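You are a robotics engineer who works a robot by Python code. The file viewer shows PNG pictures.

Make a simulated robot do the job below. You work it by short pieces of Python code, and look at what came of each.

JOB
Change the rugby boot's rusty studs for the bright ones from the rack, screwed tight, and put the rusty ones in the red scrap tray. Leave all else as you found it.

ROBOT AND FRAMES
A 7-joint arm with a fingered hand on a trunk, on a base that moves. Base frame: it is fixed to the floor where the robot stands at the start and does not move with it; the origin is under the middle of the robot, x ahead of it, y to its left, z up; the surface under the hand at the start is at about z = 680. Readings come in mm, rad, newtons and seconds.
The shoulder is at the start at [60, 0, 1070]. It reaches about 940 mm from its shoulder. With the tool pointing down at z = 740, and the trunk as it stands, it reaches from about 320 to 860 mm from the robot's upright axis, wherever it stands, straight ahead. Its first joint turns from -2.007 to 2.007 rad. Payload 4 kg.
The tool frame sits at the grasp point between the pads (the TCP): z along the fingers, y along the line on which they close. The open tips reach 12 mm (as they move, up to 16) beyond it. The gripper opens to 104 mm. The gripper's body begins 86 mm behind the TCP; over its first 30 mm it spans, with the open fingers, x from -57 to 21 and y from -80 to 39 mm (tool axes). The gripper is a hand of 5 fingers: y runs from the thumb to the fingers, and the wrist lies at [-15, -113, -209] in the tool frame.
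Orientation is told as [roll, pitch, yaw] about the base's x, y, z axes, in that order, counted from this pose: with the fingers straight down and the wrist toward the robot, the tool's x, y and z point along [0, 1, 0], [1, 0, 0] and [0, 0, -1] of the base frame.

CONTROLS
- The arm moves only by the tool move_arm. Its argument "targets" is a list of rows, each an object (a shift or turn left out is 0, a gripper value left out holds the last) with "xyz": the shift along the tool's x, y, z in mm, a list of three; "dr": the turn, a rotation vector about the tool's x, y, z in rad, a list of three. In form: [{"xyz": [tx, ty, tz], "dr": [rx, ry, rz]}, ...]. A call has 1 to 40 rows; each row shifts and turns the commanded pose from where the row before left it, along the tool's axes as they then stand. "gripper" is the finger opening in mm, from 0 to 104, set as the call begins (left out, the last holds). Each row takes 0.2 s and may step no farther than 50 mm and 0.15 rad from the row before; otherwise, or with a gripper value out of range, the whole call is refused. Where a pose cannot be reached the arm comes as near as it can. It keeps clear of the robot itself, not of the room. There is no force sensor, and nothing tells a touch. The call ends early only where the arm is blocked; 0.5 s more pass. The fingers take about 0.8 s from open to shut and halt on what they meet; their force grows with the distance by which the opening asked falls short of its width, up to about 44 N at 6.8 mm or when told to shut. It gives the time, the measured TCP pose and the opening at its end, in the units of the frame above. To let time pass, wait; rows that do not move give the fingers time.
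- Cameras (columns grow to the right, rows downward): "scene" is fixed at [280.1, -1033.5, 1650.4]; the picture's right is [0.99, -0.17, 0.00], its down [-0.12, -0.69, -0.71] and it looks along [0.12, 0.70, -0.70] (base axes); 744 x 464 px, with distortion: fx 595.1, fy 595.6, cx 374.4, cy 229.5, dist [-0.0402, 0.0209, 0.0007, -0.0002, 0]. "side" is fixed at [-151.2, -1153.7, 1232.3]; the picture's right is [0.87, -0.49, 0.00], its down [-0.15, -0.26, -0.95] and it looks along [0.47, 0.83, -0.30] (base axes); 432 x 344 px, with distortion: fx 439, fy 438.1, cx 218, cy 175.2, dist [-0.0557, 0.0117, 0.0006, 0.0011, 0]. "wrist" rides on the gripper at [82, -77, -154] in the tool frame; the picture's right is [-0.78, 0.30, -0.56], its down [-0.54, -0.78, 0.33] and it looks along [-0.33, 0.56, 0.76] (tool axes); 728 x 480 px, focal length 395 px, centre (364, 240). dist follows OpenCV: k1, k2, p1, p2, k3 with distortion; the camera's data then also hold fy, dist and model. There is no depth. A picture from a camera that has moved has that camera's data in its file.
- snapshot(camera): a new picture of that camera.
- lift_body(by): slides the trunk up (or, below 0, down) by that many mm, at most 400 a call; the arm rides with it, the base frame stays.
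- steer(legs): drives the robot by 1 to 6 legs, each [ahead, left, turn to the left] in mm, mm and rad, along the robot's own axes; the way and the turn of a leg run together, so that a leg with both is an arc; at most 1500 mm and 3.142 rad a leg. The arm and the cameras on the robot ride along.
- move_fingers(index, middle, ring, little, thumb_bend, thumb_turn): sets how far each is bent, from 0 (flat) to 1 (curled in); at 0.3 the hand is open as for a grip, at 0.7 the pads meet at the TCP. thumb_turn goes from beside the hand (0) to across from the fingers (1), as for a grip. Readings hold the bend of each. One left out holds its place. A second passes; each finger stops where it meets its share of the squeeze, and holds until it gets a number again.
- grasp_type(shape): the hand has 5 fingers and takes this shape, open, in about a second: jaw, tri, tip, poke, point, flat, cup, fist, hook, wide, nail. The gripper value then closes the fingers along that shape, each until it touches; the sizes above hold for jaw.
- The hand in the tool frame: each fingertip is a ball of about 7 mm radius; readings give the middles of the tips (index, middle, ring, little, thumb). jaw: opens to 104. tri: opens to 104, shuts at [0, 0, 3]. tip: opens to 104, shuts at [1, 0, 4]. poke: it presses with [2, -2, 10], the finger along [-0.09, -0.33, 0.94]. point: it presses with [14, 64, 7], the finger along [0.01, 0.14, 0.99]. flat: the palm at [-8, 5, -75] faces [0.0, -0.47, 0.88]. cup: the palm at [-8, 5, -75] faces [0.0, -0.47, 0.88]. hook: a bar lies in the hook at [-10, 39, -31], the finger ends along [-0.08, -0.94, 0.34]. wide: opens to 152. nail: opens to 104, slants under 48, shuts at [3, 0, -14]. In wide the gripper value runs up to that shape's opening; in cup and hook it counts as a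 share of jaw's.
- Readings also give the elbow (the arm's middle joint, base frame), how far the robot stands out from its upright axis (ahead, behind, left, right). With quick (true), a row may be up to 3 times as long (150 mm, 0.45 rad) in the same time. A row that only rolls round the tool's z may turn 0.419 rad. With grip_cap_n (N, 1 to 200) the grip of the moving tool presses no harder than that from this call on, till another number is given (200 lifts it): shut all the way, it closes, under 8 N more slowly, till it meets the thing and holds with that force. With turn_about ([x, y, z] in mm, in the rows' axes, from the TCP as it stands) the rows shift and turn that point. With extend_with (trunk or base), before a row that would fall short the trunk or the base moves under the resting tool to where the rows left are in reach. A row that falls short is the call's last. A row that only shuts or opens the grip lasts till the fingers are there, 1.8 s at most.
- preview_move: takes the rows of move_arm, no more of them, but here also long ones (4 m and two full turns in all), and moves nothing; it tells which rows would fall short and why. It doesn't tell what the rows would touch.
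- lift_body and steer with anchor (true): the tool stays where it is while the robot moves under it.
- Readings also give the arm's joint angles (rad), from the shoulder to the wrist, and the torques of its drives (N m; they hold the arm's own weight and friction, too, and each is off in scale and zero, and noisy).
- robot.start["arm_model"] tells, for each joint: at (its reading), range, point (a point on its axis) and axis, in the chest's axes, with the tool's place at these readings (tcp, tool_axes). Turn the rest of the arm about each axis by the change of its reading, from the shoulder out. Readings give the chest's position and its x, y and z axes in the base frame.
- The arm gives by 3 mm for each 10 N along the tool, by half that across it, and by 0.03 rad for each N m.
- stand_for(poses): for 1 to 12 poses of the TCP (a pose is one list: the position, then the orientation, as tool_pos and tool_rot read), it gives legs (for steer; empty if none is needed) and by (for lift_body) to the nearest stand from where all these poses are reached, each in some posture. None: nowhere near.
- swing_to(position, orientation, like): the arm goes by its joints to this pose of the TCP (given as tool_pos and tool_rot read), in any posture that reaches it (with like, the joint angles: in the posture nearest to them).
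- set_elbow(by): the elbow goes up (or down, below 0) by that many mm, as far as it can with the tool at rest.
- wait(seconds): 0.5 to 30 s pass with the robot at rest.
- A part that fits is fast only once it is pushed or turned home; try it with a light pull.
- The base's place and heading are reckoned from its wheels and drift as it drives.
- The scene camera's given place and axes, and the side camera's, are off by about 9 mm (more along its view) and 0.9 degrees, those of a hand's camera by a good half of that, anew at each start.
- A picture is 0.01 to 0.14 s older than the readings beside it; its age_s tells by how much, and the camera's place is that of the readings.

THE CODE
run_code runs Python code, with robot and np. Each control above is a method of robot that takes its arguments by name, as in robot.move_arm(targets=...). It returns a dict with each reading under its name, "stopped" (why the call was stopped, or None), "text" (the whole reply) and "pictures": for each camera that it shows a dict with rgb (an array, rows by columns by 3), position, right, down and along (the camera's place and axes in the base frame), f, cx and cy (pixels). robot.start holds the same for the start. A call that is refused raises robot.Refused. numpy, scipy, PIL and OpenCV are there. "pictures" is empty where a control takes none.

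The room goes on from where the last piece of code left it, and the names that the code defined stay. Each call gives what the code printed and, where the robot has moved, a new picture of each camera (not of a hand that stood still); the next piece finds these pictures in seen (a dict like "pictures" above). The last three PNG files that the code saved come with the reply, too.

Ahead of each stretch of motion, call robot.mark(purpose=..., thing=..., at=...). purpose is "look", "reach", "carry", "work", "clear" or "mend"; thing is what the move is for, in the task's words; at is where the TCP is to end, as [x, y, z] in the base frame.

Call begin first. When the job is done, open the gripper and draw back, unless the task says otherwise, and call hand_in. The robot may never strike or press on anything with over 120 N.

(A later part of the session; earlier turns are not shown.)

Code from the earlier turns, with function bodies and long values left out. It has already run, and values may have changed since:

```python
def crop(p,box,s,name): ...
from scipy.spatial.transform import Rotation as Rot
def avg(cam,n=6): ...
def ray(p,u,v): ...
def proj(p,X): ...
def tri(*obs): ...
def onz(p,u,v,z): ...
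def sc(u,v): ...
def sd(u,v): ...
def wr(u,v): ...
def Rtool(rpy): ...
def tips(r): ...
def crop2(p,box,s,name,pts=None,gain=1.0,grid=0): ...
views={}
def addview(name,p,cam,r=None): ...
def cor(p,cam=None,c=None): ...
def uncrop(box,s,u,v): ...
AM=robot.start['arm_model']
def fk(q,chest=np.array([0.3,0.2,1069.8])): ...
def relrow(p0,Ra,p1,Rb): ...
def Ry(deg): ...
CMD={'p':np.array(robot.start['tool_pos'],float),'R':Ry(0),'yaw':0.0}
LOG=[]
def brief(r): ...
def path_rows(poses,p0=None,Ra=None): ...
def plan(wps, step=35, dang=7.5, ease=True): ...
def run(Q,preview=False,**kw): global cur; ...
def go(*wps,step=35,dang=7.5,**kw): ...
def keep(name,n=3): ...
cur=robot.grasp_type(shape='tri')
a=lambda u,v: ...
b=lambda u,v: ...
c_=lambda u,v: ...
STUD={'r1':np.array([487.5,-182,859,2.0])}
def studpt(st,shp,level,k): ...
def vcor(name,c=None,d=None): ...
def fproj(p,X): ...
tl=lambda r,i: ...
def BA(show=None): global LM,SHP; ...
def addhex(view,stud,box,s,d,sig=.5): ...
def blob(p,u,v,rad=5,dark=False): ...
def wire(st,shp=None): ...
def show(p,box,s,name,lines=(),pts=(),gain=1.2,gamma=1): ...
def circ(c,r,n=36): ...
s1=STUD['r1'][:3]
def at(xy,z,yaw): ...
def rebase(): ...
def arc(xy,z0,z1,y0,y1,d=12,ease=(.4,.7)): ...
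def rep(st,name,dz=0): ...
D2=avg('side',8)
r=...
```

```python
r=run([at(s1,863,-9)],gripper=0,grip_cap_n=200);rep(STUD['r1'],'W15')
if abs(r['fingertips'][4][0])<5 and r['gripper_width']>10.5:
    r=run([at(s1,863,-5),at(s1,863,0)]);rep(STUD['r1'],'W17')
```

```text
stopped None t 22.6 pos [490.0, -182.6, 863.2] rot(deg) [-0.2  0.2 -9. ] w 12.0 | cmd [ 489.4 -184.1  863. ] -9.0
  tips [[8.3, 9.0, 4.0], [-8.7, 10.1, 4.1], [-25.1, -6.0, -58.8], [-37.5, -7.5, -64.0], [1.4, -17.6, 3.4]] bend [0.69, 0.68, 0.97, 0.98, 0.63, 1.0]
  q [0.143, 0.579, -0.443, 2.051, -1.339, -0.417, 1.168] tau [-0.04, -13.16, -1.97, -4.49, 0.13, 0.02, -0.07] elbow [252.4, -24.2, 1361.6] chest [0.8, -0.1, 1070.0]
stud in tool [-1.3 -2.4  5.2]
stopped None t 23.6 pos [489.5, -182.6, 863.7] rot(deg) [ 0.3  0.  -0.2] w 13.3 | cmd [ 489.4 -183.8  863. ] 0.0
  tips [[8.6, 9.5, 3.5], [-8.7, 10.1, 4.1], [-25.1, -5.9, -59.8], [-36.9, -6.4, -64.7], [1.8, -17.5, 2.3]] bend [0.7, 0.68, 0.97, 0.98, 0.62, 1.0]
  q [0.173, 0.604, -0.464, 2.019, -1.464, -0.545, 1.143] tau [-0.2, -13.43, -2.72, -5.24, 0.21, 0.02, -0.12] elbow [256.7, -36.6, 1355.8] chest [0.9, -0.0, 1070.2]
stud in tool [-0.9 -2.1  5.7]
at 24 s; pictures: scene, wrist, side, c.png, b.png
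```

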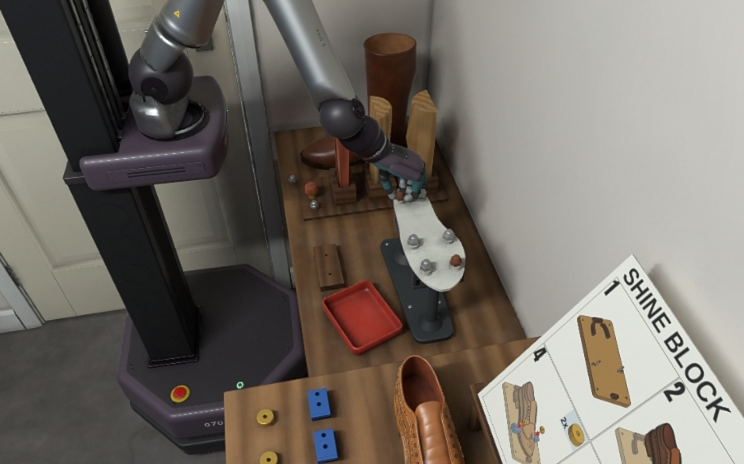

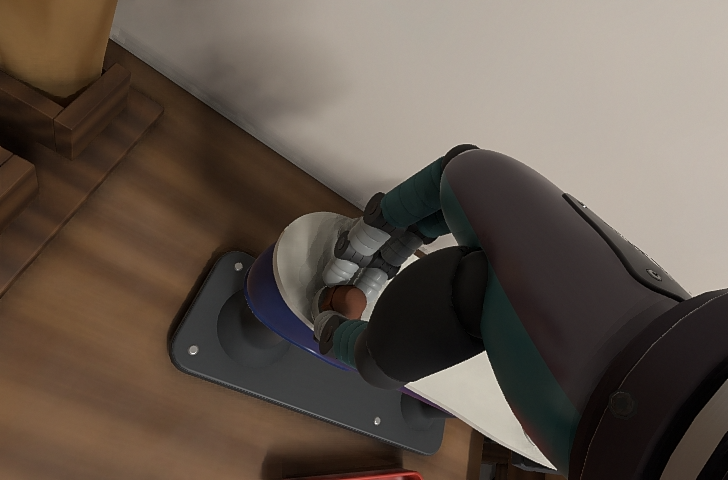

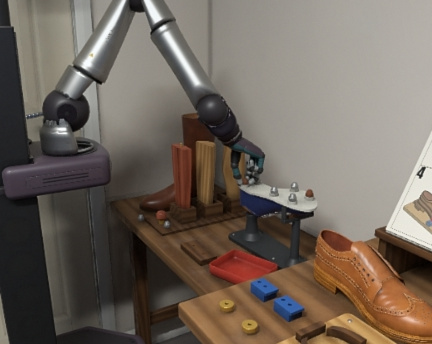

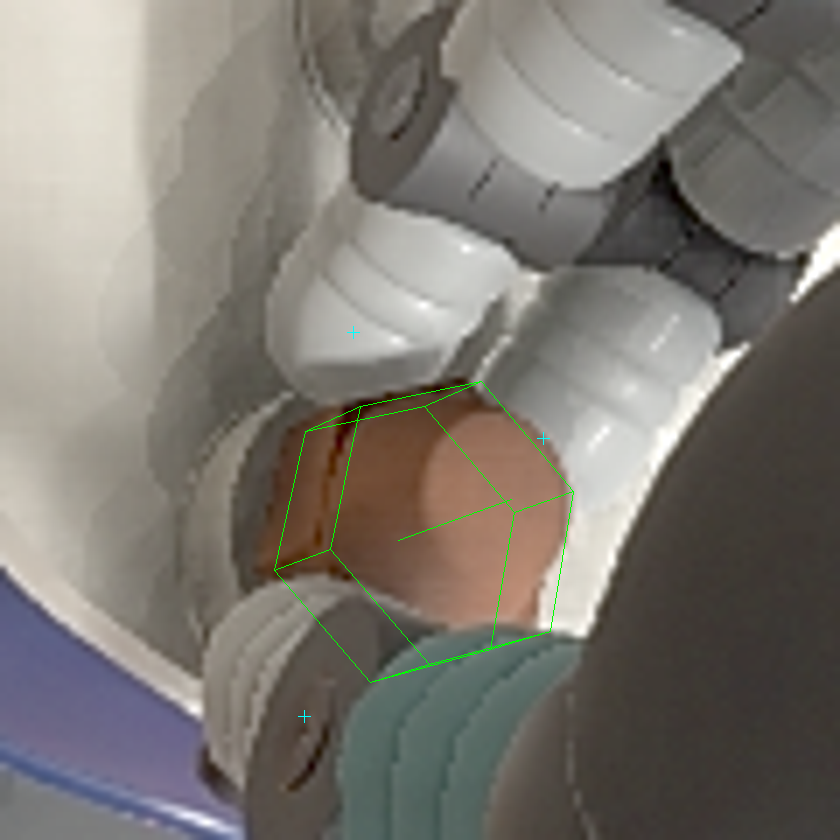

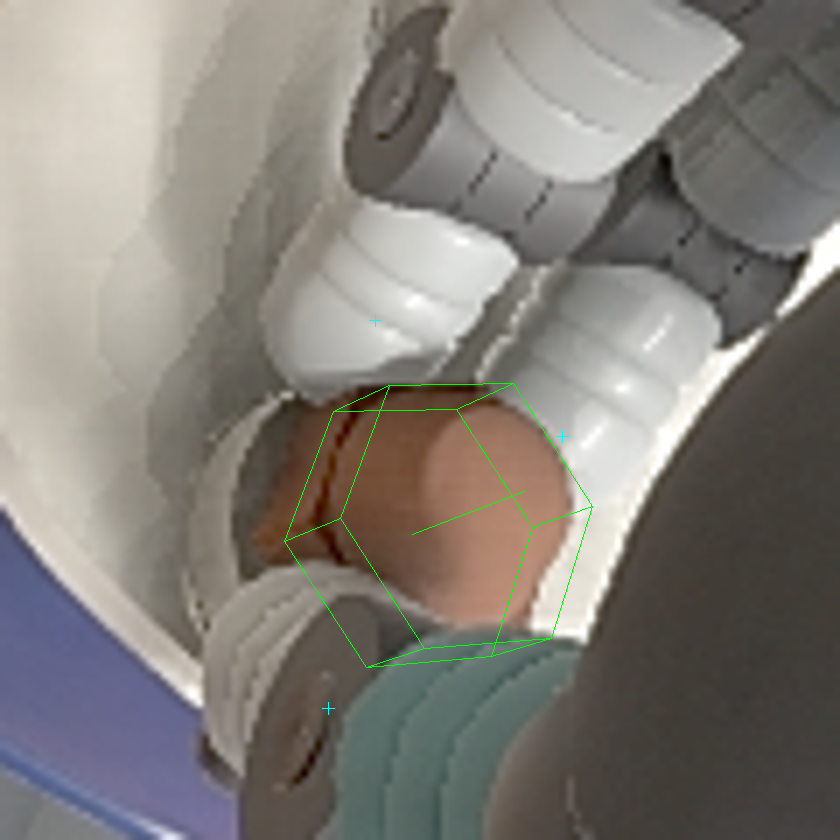

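```python
GC=np.array([0.3,-2.5,0.])
r=run([at(s1,863.3,y) for y in (0,8,18,26,28)],gripper=27)
r=run([at(s1,863.3,28)],gripper=0,grip_cap_n=200);rep(STUD['r1'],'W19')
r=run([at(s1,863.3,y) for y in (38,53,68)]);rep(STUD['r1'],'W21')
```

```text
stopped None t 25.9 pos [488.2, -180.1, 862.5] rot(deg) [-0.2  0.1 28. ] w 28.3 | cmd [ 489.8 -182.6  863.3] 28.0
  tips [[8.9, 20.0, 4.1], [-6.3, 24.9, 4.9], [-24.9, -6.7, -54.1], [-35.7, -8.1, -62.6], [0.1, -21.8, 2.5]] bend [0.6, 0.57, 0.95, 0.96, 0.59, 1.0]
  q [0.269, 0.682, -0.464, 1.869, -1.784, -0.867, 0.99] tau [-1.62, -14.65, -0.91, -6.03, 0.96, -0.35, 0.04] elbow [272.6, -59.2, 1341.1] chest [0.6, 0.1, 1070.1]
stopped None t 27.3 pos [489.7, -180.7, 862.7] rot(deg) [-0.1 -0.1 28. ] w 11.1 | cmd [ 489.8 -182.6  863.3] 28.0
  tips [[8.5, 6.5, 5.5], [-7.4, 10.5, 4.1], [-25.4, -7.1, -56.9], [-36.8, -7.2, -63.0], [-0.6, -19.1, 2.9]] bend [0.68, 0.67, 0.96, 0.97, 0.61, 1.0]
  q [0.267, 0.682, -0.464, 1.868, -1.782, -0.869, 0.991] tau [0.11, -15.57, -3.18, -4.83, 0.32, 0.22, -0.05] elbow [274.0, -59.1, 1342.2] chest [1.2, -0.3, 1070.1]
stud in tool [-1.4 -3.3  4.7]
stopped None t 28.6 pos [488.5, -180.2, 863.8] rot(deg) [-0.3 -0.3 67.8] w 7.8 | cmd [ 488.6 -181.3  863.3] 68.0
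  tips [[10.3, 6.2, 5.2], [-9.2, 9.5, 3.9], [-24.2, -6.7, -59.3], [-36.4, -6.5, -65.7], [7.8, -15.9, 3.2]] bend [0.68, 0.69, 0.98, 0.99, 0.63, 0.98]
  q [0.33, 0.822, -0.433, 1.581, -2.136, -1.264, 0.724] tau [1.03, -16.38, -2.94, -5.47, -0.26, 0.25, -0.27] elbow [304.1, -83.3, 1308.5] chest [1.1, -0.2, 1070.2]
stud in tool [-0.2 -3.5  5.7]
at 29 s; pictures: scene, wrist, side, a.png, b.png
```

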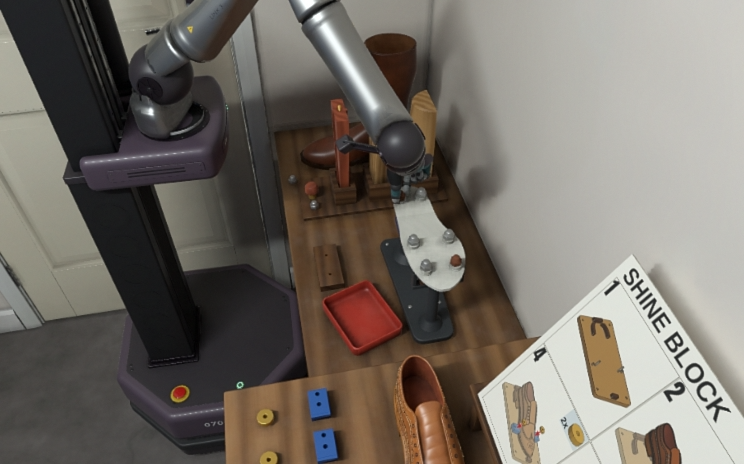

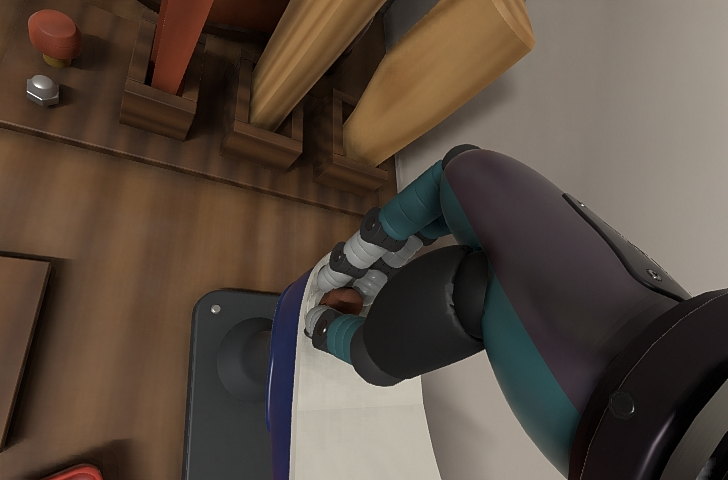

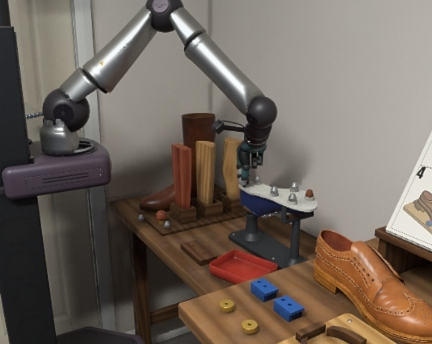

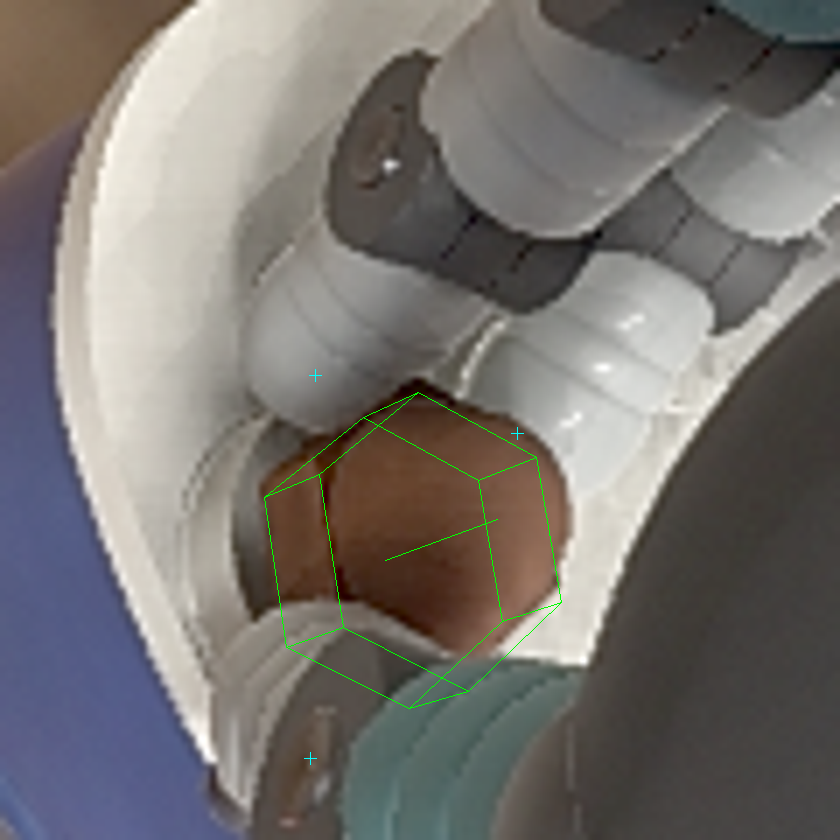

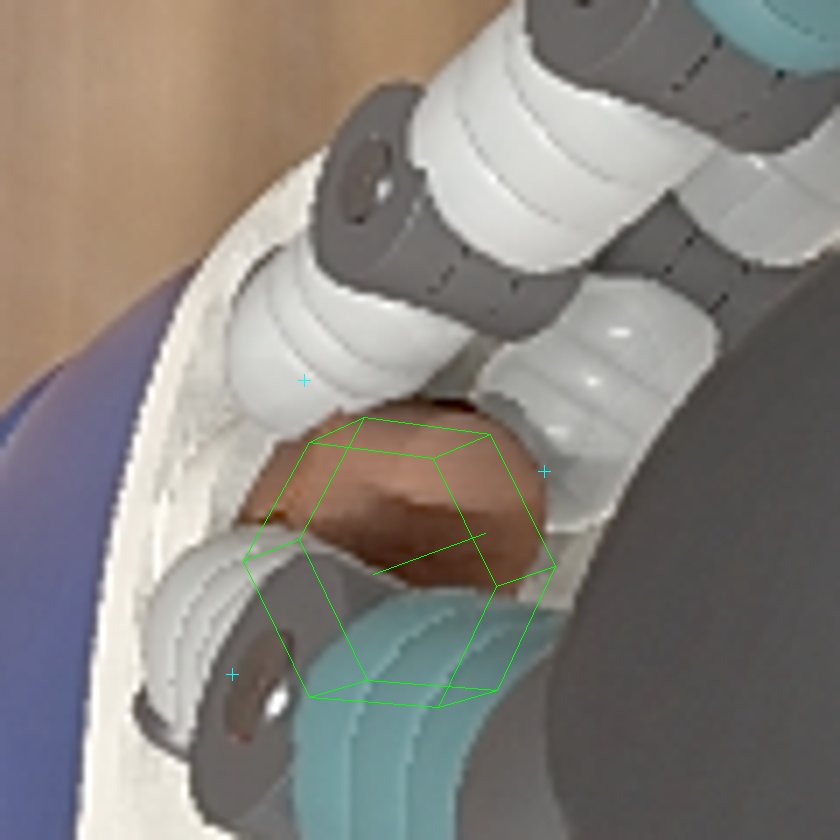

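```python
crop2(views['W21'],(0,0,130,130),7,'b.png',None,1.4)
robot.mark(purpose='mend',thing='regrip the rusty stud at the heel',at=[492,-182,863])
Q=[at(s1,863.3,68)]
GC=np.array([3.5,-2.5,0.])
r=run(Q+[at(s1,863.3,75),at(s1,863.3,82)],gripper=28);rep(STUD['r1'],'W23')
```

```text
stopped None t 30.6 pos [492.2, -181.5, 861.3] rot(deg) [-0.1  0.  81.8] w 28.5 | cmd [ 491.2 -181.5  863.3] 82.0
  tips [[8.9, 20.6, 4.2], [-9.0, 20.6, 3.4], [-24.6, -7.8, -54.5], [-35.8, -7.5, -62.6], [0.5, -22.6, 3.2]] bend [0.59, 0.59, 0.95, 0.96, 0.59, 1.0]
  q [0.328, 0.878, -0.419, 1.466, -2.251, -1.377, 0.621] tau [-0.78, -19.71, -1.92, -5.63, 0.47, -0.82, 0.06] elbow [316.8, -85.2, 1291.5] chest [1.5, -0.7, 1070.2]
stud in tool [ 4.5 -2.7  3.2]
at 31 s; pictures: scene, wrist, side, b.png, a.png
```

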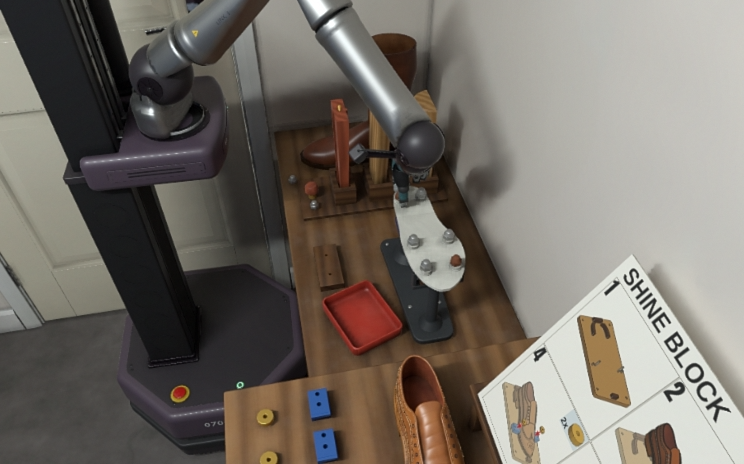

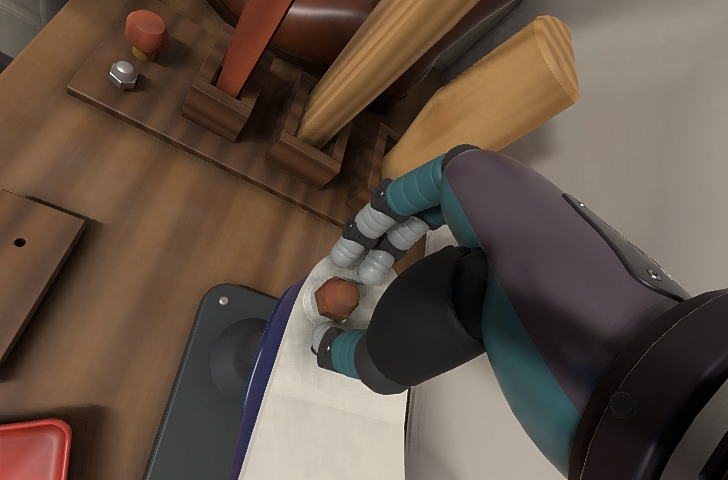

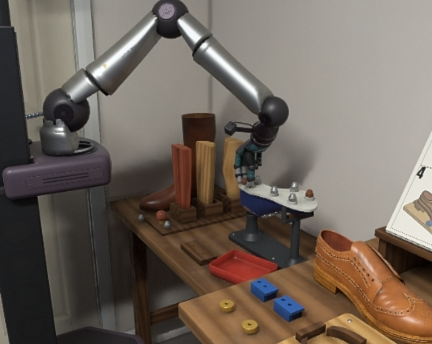

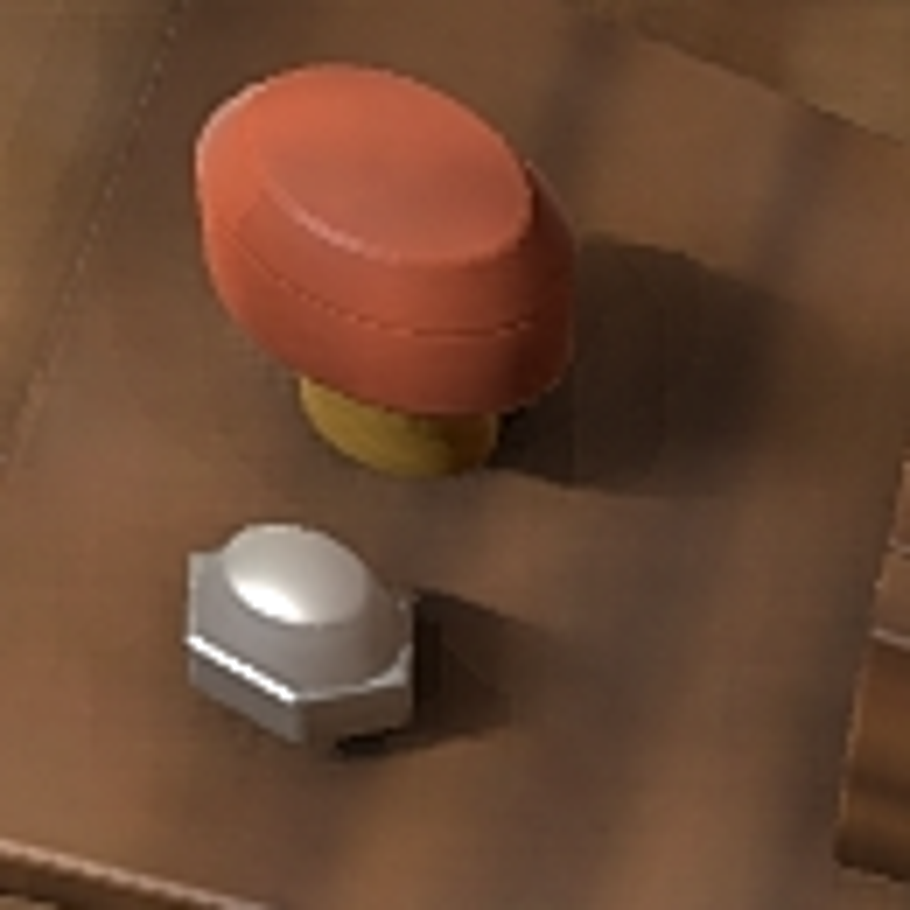

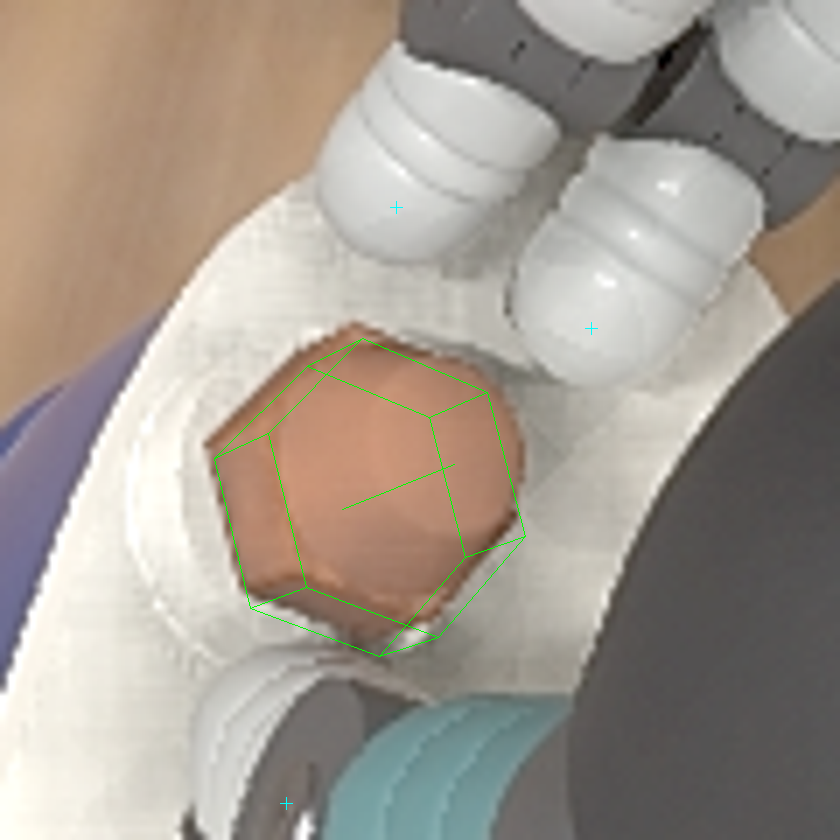

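```python
robot.mark(purpose='work',thing='unscrew the rusty stud at the heel',at=[491,-182,863])
GC=np.array([2.8,-3.0,0.])
r=run([at(s1,864.6,82)]*2)
r=run([at(s1,864.6,82)],gripper=3);rep(STUD['r1'],'W24')
```

```text
stopped None t 31.1 pos [491.2, -179.2, 862.6] rot(deg) [-0.1 -0.1 81.8] w 28.5 | cmd [ 490.6 -180.9  864.6] 82.0
  tips [[8.9, 20.6, 4.2], [-9.0, 20.6, 3.4], [-24.6, -7.8, -54.5], [-35.8, -7.5, -62.6], [0.5, -22.6, 3.2]] bend [0.59, 0.59, 0.95, 0.96, 0.59, 1.0]
  q [0.326, 0.873, -0.421, 1.471, -2.251, -1.375, 0.623] tau [-0.93, -19.41, -2.05, -5.03, 0.43, -0.68, 0.0] elbow [315.0, -86.9, 1292.7] chest [1.4, -0.7, 1070.2]
stopped None t 32.6 pos [490.7, -181.1, 863.2] rot(deg) [-0.1 -0.1 81.8] w 10.0 | cmd [ 490.6 -180.9  864.6] 82.0
  tips [[10.0, 9.0, 3.6], [-8.8, 8.1, 3.2], [-24.8, -5.2, -59.3], [-36.1, -6.8, -64.5], [0.5, -17.8, 3.4]] bend [0.67, 0.7, 0.97, 0.98, 0.63, 1.0]
  q [0.326, 0.873, -0.421, 1.471, -2.251, -1.377, 0.625] tau [-1.2, -18.24, -1.09, -4.83, 0.53, -0.84, 0.03] elbow [315.0, -86.9, 1292.7] chest [1.3, -0.9, 1070.2]
stud in tool [ 2.9 -2.8  5.1]
at 33 s; pictures: scene, wrist, side, b.png
```

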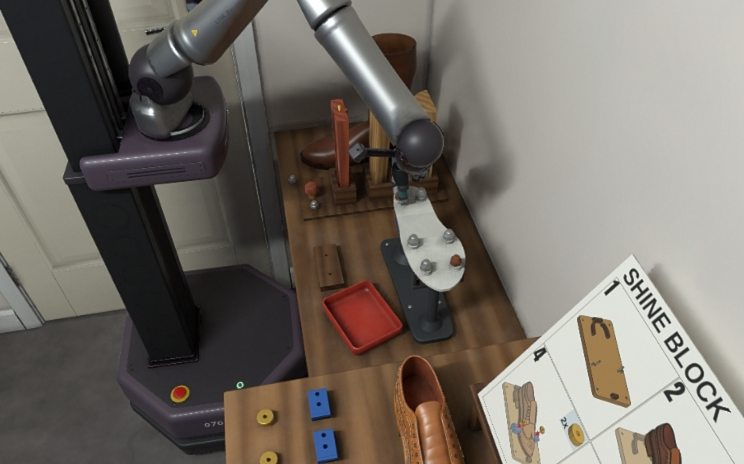

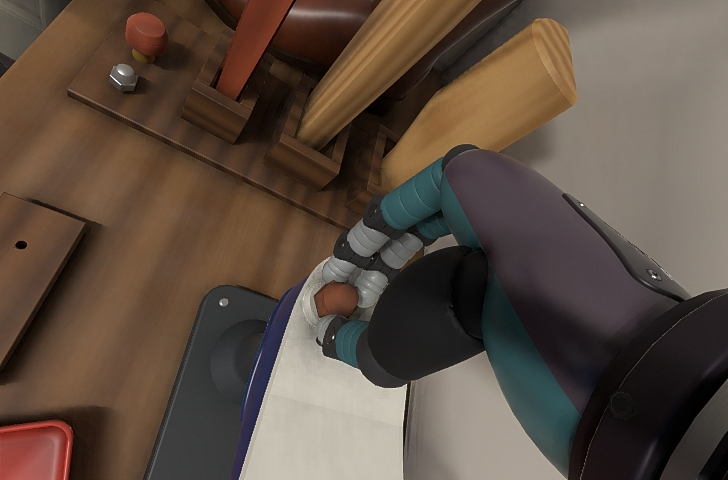

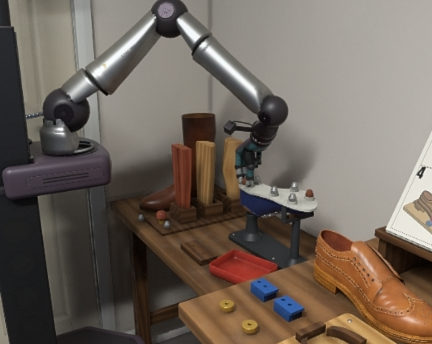

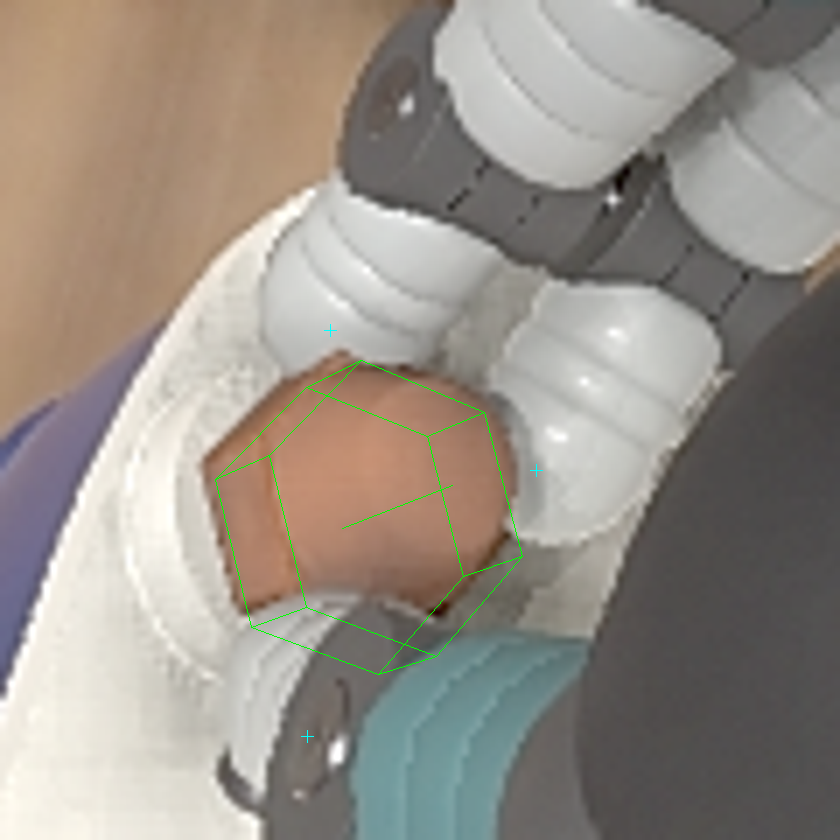

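```python
GC=np.array([2.0,-3.0,0.]);Q=[at(s1,864.4,87)]
GC=np.array([1.0,-3.0,0.]);Q+=[at(s1,864.4,93)]
r=run(Q);rep(STUD['r1'],'W26')
if abs(r['fingertips'][4][0])<5 and r['gripper_width']>8:
    GC=np.array([0.2,-3.0,0.]);Q=[at(s1,864.4,98)]
    GC=np.array([-0.6,-3.0,0.]);Q+=[at(s1,864.4,104)]
    r=run(Q);rep(STUD['r1'],'W28')
```

```text
stopped None t 33.6 pos [489.6, -179.8, 863.3] rot(deg) [-0.2 -0.1 92.6] w 6.3 | cmd [ 488.3 -180.4  864.4] 93.0
  tips [[8.6, 10.3, 4.9], [-9.1, 6.1, 3.6], [-25.0, -5.6, -60.1], [-36.2, -6.7, -66.0], [2.5, -16.9, 3.1]] bend [0.66, 0.71, 0.99, 0.99, 0.64, 1.0]
  q [0.321, 0.902, -0.41, 1.405, -2.337, -1.454, 0.527] tau [-0.43, -17.63, -1.83, -3.46, -0.26, -1.51, 0.08] elbow [320.9, -85.0, 1283.6] chest [1.4, -0.0, 1069.9]
stud in tool [ 2.4 -3.6  5.2]
at 35 s; pictures: scene, wrist, side, a.png
```

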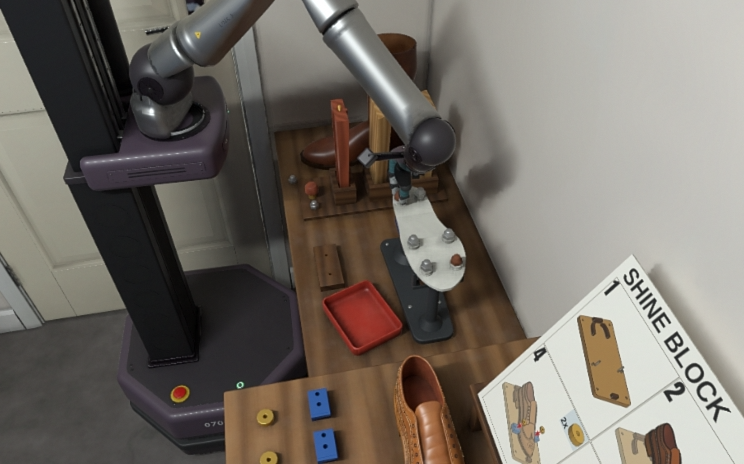

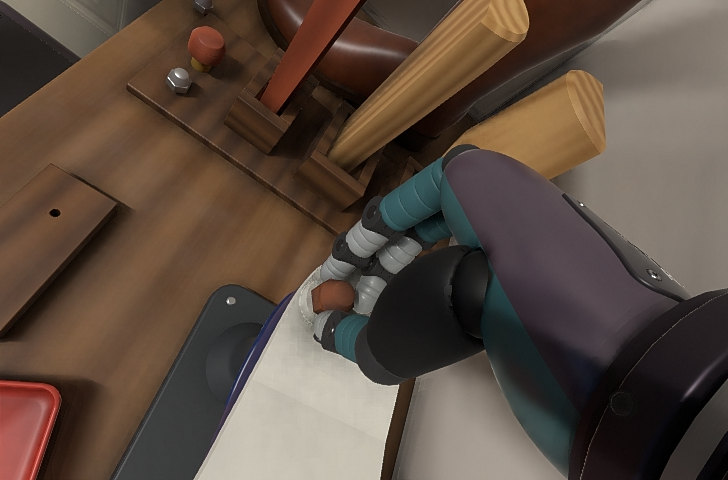

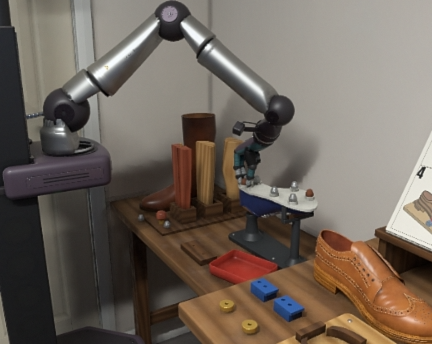

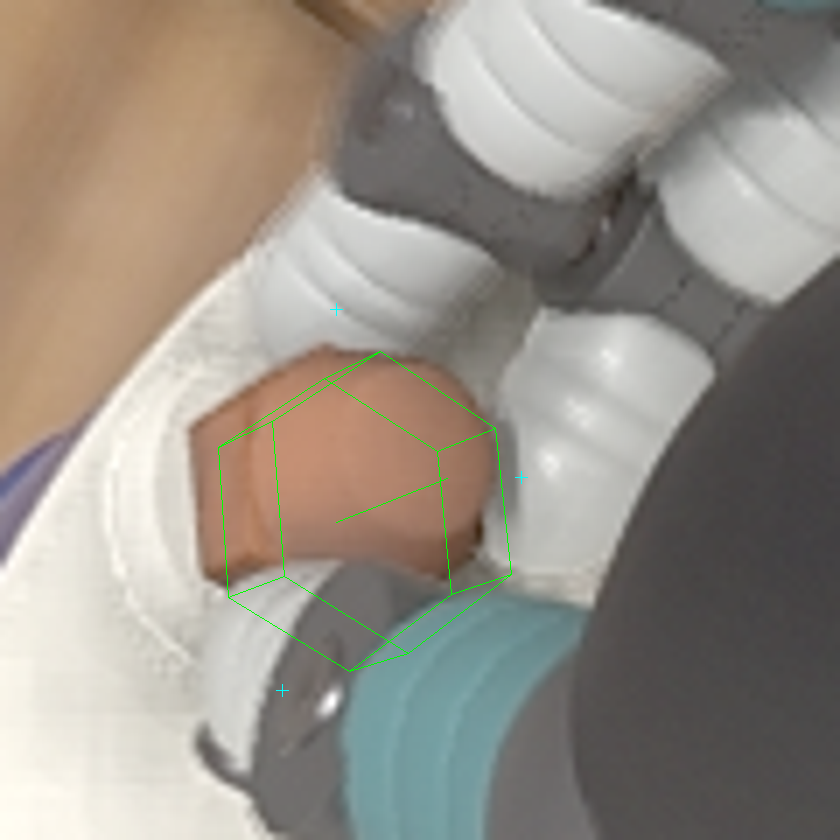

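```python
def jac(q,pt=None):
    R=np.eye(3);t=np.zeros(3);Ps=[];As=[]
    for i in range(7):
        p=np.array(AM['point'][i]);a=np.array(AM['axis'][i]);a=a/np.linalg.norm(a)
        Ps.append(R@p+t);As.append(R@a)
        Ri=Rot.from_rotvec(a*(q[i]-AM['at'][i])).as_matrix()
        t=t+R@(p-Ri@p);R=R@Ri
    tcp=R@np.array(AM['tcp'])+t;Rt=R@np.array(AM['tool_axes']).T
    X=tcp+Rt@(np.array([0,-2,4.]) if pt is None else pt)
    return np.array([np.r_[Rt.T@np.cross(As[i],X-Ps[i])/1000,Rt.T@As[i]] for i in range(7)])
def tauavg(n=12):
    return np.array([robot.snapshot(camera='side')['joint torques'] for i in range(n)])
try:
    tt=tauavg();print(tt.mean(0).round(2),tt.std(0).round(2))
except Exception as e: print('err',e)
sig=np.array([.5,.7,.6,.5,.2,.2,.05])
def wrench(q,dt):
    J=jac(q)[:,[0,1,2,5]];A=J/sig[:,None];w=np.linalg.lstsq(A,-dt/sig,rcond=None)[0];return w.round(2),np.sqrt(np.diag(np.linalg.inv(A.T@A))).round(2)
for i,(c,r) in enumerate(LOG): print(i,round(c['yaw']),r['gripper_width'],r['joint torques'],(np.array(r['tool_pos'])-c['p']).round(1),round(np.degrees(r['tool_rot'][2])-c['yaw'],2))
L=lambda i:np.array(LOG[i][1]['joint torques']);Qq=lambda i:LOG[i][1]['joint angles']
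n=len(LOG)
print('now',wrench(Qq(n-1),L(n-1)-(L(n-3)+L(n-4))/2))
print('closed',wrench(Qq(n-2),L(n-2)-(L(n-3)+L(n-4))/2))
print('W21',wrench(Qq(n-5),L(n-5)-(L(n-4)*.7+L(n-6)*.3)))
print(robot.snapshot(camera='side')['text'])
```

```text
err 'joint torques'
0 -55 34.7 [-0.08, -11.09, -1.68, -6.41, -0.19, -0.35, -0.06] [-0.4 -0.5 -1. ] 0.23
1 -88 34.7 [-0.76, -13.75, -3.39, -5.3, -0.38, 0.08, 0.04] [-2.4  0.1 -1. ] 0.05
2 -89 30.0 [-0.22, -14.75, -3.54, -4.76, -0.36, -0.06, -0.02] [ 1.1 -0.   0. ] 0.08
3 -89 13.7 [-0.49, -14.53, -3.58, -4.5, -0.38, 0.03, -0.02] [ 1.  -1.6 -0.1] 0.08
4 -29 5.5 [-0.59, -11.52, -0.88, -3.5, -0.06, -0.24, -0.1] [ 1.8 -1.1  2.4] -0.16
5 -33 30.3 [-0.8, -13.1, -2.49, -5.08, 0.22, -0.3, 0.06] [ 1.  -0.5  0.4] -0.12
6 -33 9.2 [-1.42, -11.94, 0.25, -4.51, 0.06, -0.94, 0.11] [-0.7 -1.1  1.6] -0.29
7 -18 0.0 [-3.36, -6.18, 3.44, 5.8, -1.37, -0.6, -0.03] [ 7.3 -7.7  4.5] -0.28
8 -18 0.0 [-0.6, -14.19, -1.28, -5.28, 0.15, -0.25, 0.03] [-0.7 -1.7  1.2] 0.12
9 -29 29.5 [-1.51, -12.59, -1.28, -4.38, 0.17, -0.7, -0.07] [ 0.8 -0.3  0.6] 0.07
10 -29 13.2 [-0.59, -12.89, -2.06, -3.73, 0.05, -0.15, -0.02] [1.9 0.  0.2] 0.12
11 -19 13.7 [-0.74, -12.38, -1.22, -4.58, 0.16, -0.51, -0.07] [1.4 0.3 0.2] 0.15
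12 -9 13.1 [0.02, -12.7, -1.76, -4.61, 0.09, -0.15, -0.12] [0.8 1.5 0.1] 0.0
13 -9 12.0 [-0.04, -13.16, -1.97, -4.49, 0.13, 0.02, -0.07] [0.6 1.5 0.2] 0.0
14 0 13.3 [-0.2, -13.43, -2.72, -5.24, 0.21, 0.02, -0.12] [0.1 1.2 0.7] -0.17
15 28 28.3 [-1.62, -14.65, -0.91, -6.03, 0.96, -0.35, 0.04] [-1.6  2.5 -0.8] -0.04
16 28 11.1 [0.11, -15.57, -3.18, -4.83, 0.32, 0.22, -0.05] [-0.1  1.9 -0.6] -0.04
17 68 7.8 [1.03, -16.38, -2.94, -5.47, -0.26, 0.25, -0.27] [-0.1  1.1  0.5] -0.22
18 82 28.5 [-0.78, -19.71, -1.92, -5.63, 0.47, -0.82, 0.06] [ 1.  0. -2.] -0.18
19 82 28.5 [-0.93, -19.41, -2.05, -5.03, 0.43, -0.68, 0.0] [ 0.6  1.7 -2. ] -0.24
20 82 10.0 [-1.2, -18.24, -1.09, -4.83, 0.53, -0.84, 0.03] [ 0.1 -0.2 -1.4] -0.24
21 93 6.3 [-0.43, -17.63, -1.83, -3.46, -0.26, -1.51, 0.08] [ 1.3  0.6 -1.1] -0.41
now (array([-4.13, -1.58, -1.36,  0.14]), array([0.66, 0.65, 1.12, 0.07]))
closed (array([-0.09, -1.42, -2.16, -0.  ]), array([0.67, 0.65, 1.14, 0.07]))
W21 (array([ 0.87,  2.88, -3.9 ,  0.24]), array([0.69, 0.67, 1.18, 0.07]))
taken
at 35 s; pictures: none, as the robot has not moved
```

```python
robot.mark(purpose='mend',thing='regrip the rusty stud at the heel',at=[491,-181,863])
Q=[(*CMD['p'],CMD['yaw'])]
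GC=np.array([3.2,-2.5,0.])
r=run(Q+[at(s1,864.6,89),at(s1,864.6,85)],gripper=26);rep(STUD['r1'],'W30');TF=np.array(r['joint torques'])
def fing(**kw):
    global cur
    cur=robot.move_fingers(**kw);LOG.append((dict(CMD),{k:v for k,v in cur.items() if k!='pictures'}));brief(cur);return cur
robot.mark(purpose='work',thing='unscrew the rusty stud at the heel',at=[491,-181,863])
r=fing(index=0.76,thumb_bend=0.72);rep(STUD['r1'],'W31')
print(wrench(r['joint angles'],np.array(r['joint torques'])-TF))
```

```text
stopped None t 36.5 pos [491.0, -181.0, 863.5] rot(deg) [ 0.2  0.  85.1] w 26.9 | cmd [ 490.8 -181.3  864.6] 85.0
  tips [[9.3, 20.3, 4.4], [-9.2, 19.7, 3.5], [-25.2, -7.1, -55.2], [-36.0, -8.9, -61.5], [0.2, -20.8, 3.1]] bend [0.6, 0.6, 0.95, 0.96, 0.59, 1.0]
  q [0.323, 0.888, -0.424, 1.442, -2.276, -1.41, 0.599] tau [-0.71, -19.78, -1.94, -5.29, 0.54, -0.69, 0.05] elbow [314.1, -87.4, 1290.5] chest [2.0, -0.9, 1069.9]
stud in tool [ 3.3 -2.8  5.5]
stopped None t 37.6 pos [490.0, -186.0, 864.0] rot(deg) [ 0.   0.2 84.8] w 11.6 | cmd [ 490.8 -181.3  864.6] 85.0
  tips [[6.2, 15.0, 2.8], [-9.2, 19.7, 3.5], [-25.2, -7.1, -55.2], [-36.0, -8.9, -61.5], [-1.5, -11.0, 5.9]] bend [0.65, 0.6, 0.95, 0.96, 0.7, 1.0]
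  q [0.325, 0.885, -0.428, 1.44, -2.278, -1.408, 0.6] tau [-3.68, -16.76, 1.61, -3.62, 1.25, -1.93, 0.06] elbow [318.3, -86.4, 1290.5] chest [1.9, -0.4, 1069.2]
stud in tool [2.8 2.3 5.9]
(array([-0.68, -7.8 , -3.67,  0.09]), array([0.67, 0.65, 1.13, 0.07]))
at 38 s; pictures: scene, wrist, side, a.png, b.png
```

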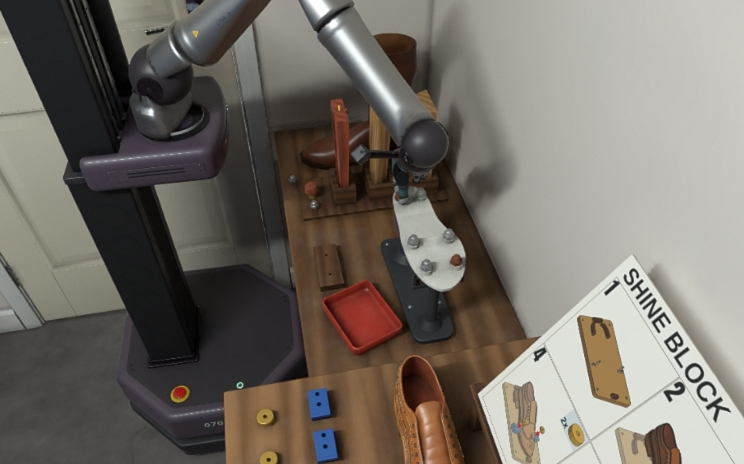

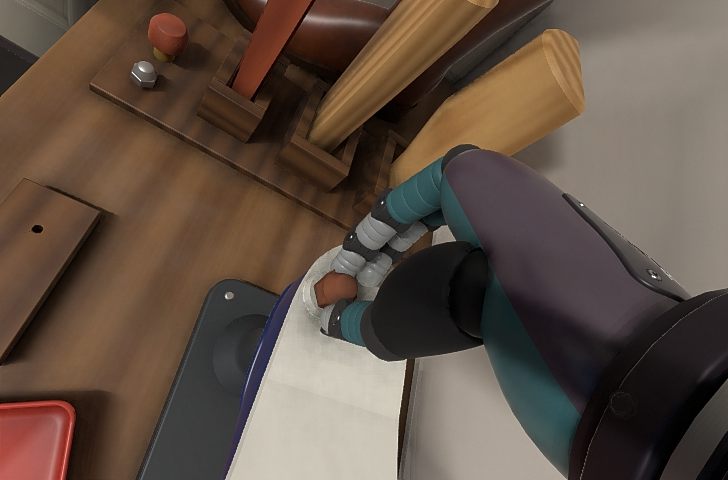

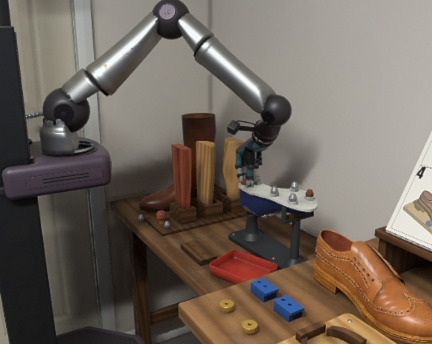

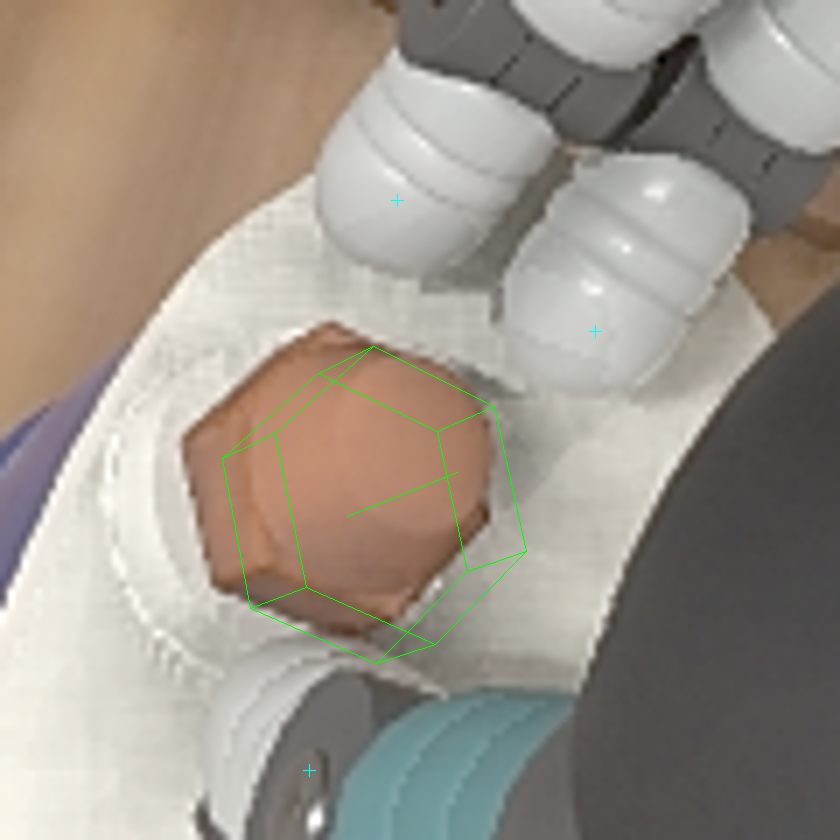

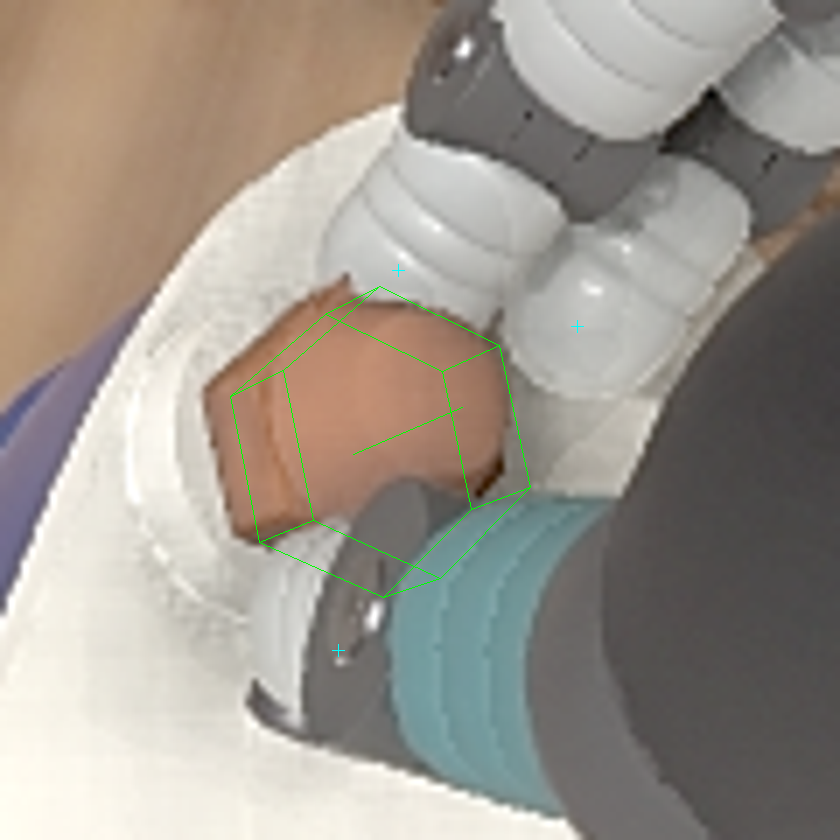

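```python
GC=np.array([3.2,3.0,0.])
r=run([at(s1,865,85)]);print(wrench(r['joint angles'],np.array(r['joint torques'])-TF))
r=fing(thumb_bend=0.80);rep(STUD['r1'],'W33')
print(wrench(r['joint angles'],np.array(r['joint torques'])-TF))
```

```text
stopped None t 38.3 pos [490.2, -187.8, 864.9] rot(deg) [ 0.  -0.1 84.9] w 11.5 | cmd [ 490.4 -186.8  865. ] 85.0
  tips [[6.4, 17.4, 3.4], [-9.2, 19.7, 3.5], [-25.2, -7.1, -55.2], [-36.0, -8.9, -61.5], [0.4, -9.4, 4.1]] bend [0.63, 0.6, 0.95, 0.96, 0.7, 1.0]
  q [0.346, 0.888, -0.407, 1.429, -2.292, -1.41, 0.604] tau [-1.82, -17.73, -0.08, -4.59, 0.5, -1.17, -0.01] elbow [315.1, -89.5, 1292.6] chest [0.9, -0.5, 1072.9]
(array([-0.79, -3.05, -2.66,  0.14]), array([0.67, 0.65, 1.12, 0.07]))
stopped None t 39.2 pos [490.1, -184.9, 864.5] rot(deg) [ 0.3 -0.2 85.3] w 11.6 | cmd [ 490.4 -186.8  865. ] 85.0
  tips [[1.0, 13.4, 2.5], [-9.3, 20.2, 4.6], [-25.2, -7.1, -55.2], [-36.0, -8.9, -61.5], [-2.8, -11.8, 1.9]] bend [0.65, 0.6, 0.95, 0.96, 0.66, 1.0]
  q [0.346, 0.892, -0.403, 1.433, -2.293, -1.412, 0.6] tau [0.08, -20.5, -2.66, -7.49, 0.65, 0.03, -0.11] elbow [313.6, -93.6, 1289.6] chest [2.0, 0.1, 1071.9]
stud in tool [2.7 1.2 6.5]
(array([2.84, 2.91, 0.94, 0.04]), array([0.67, 0.65, 1.12, 0.07]))
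at 39 s; pictures: scene, wrist, side, a.png
```

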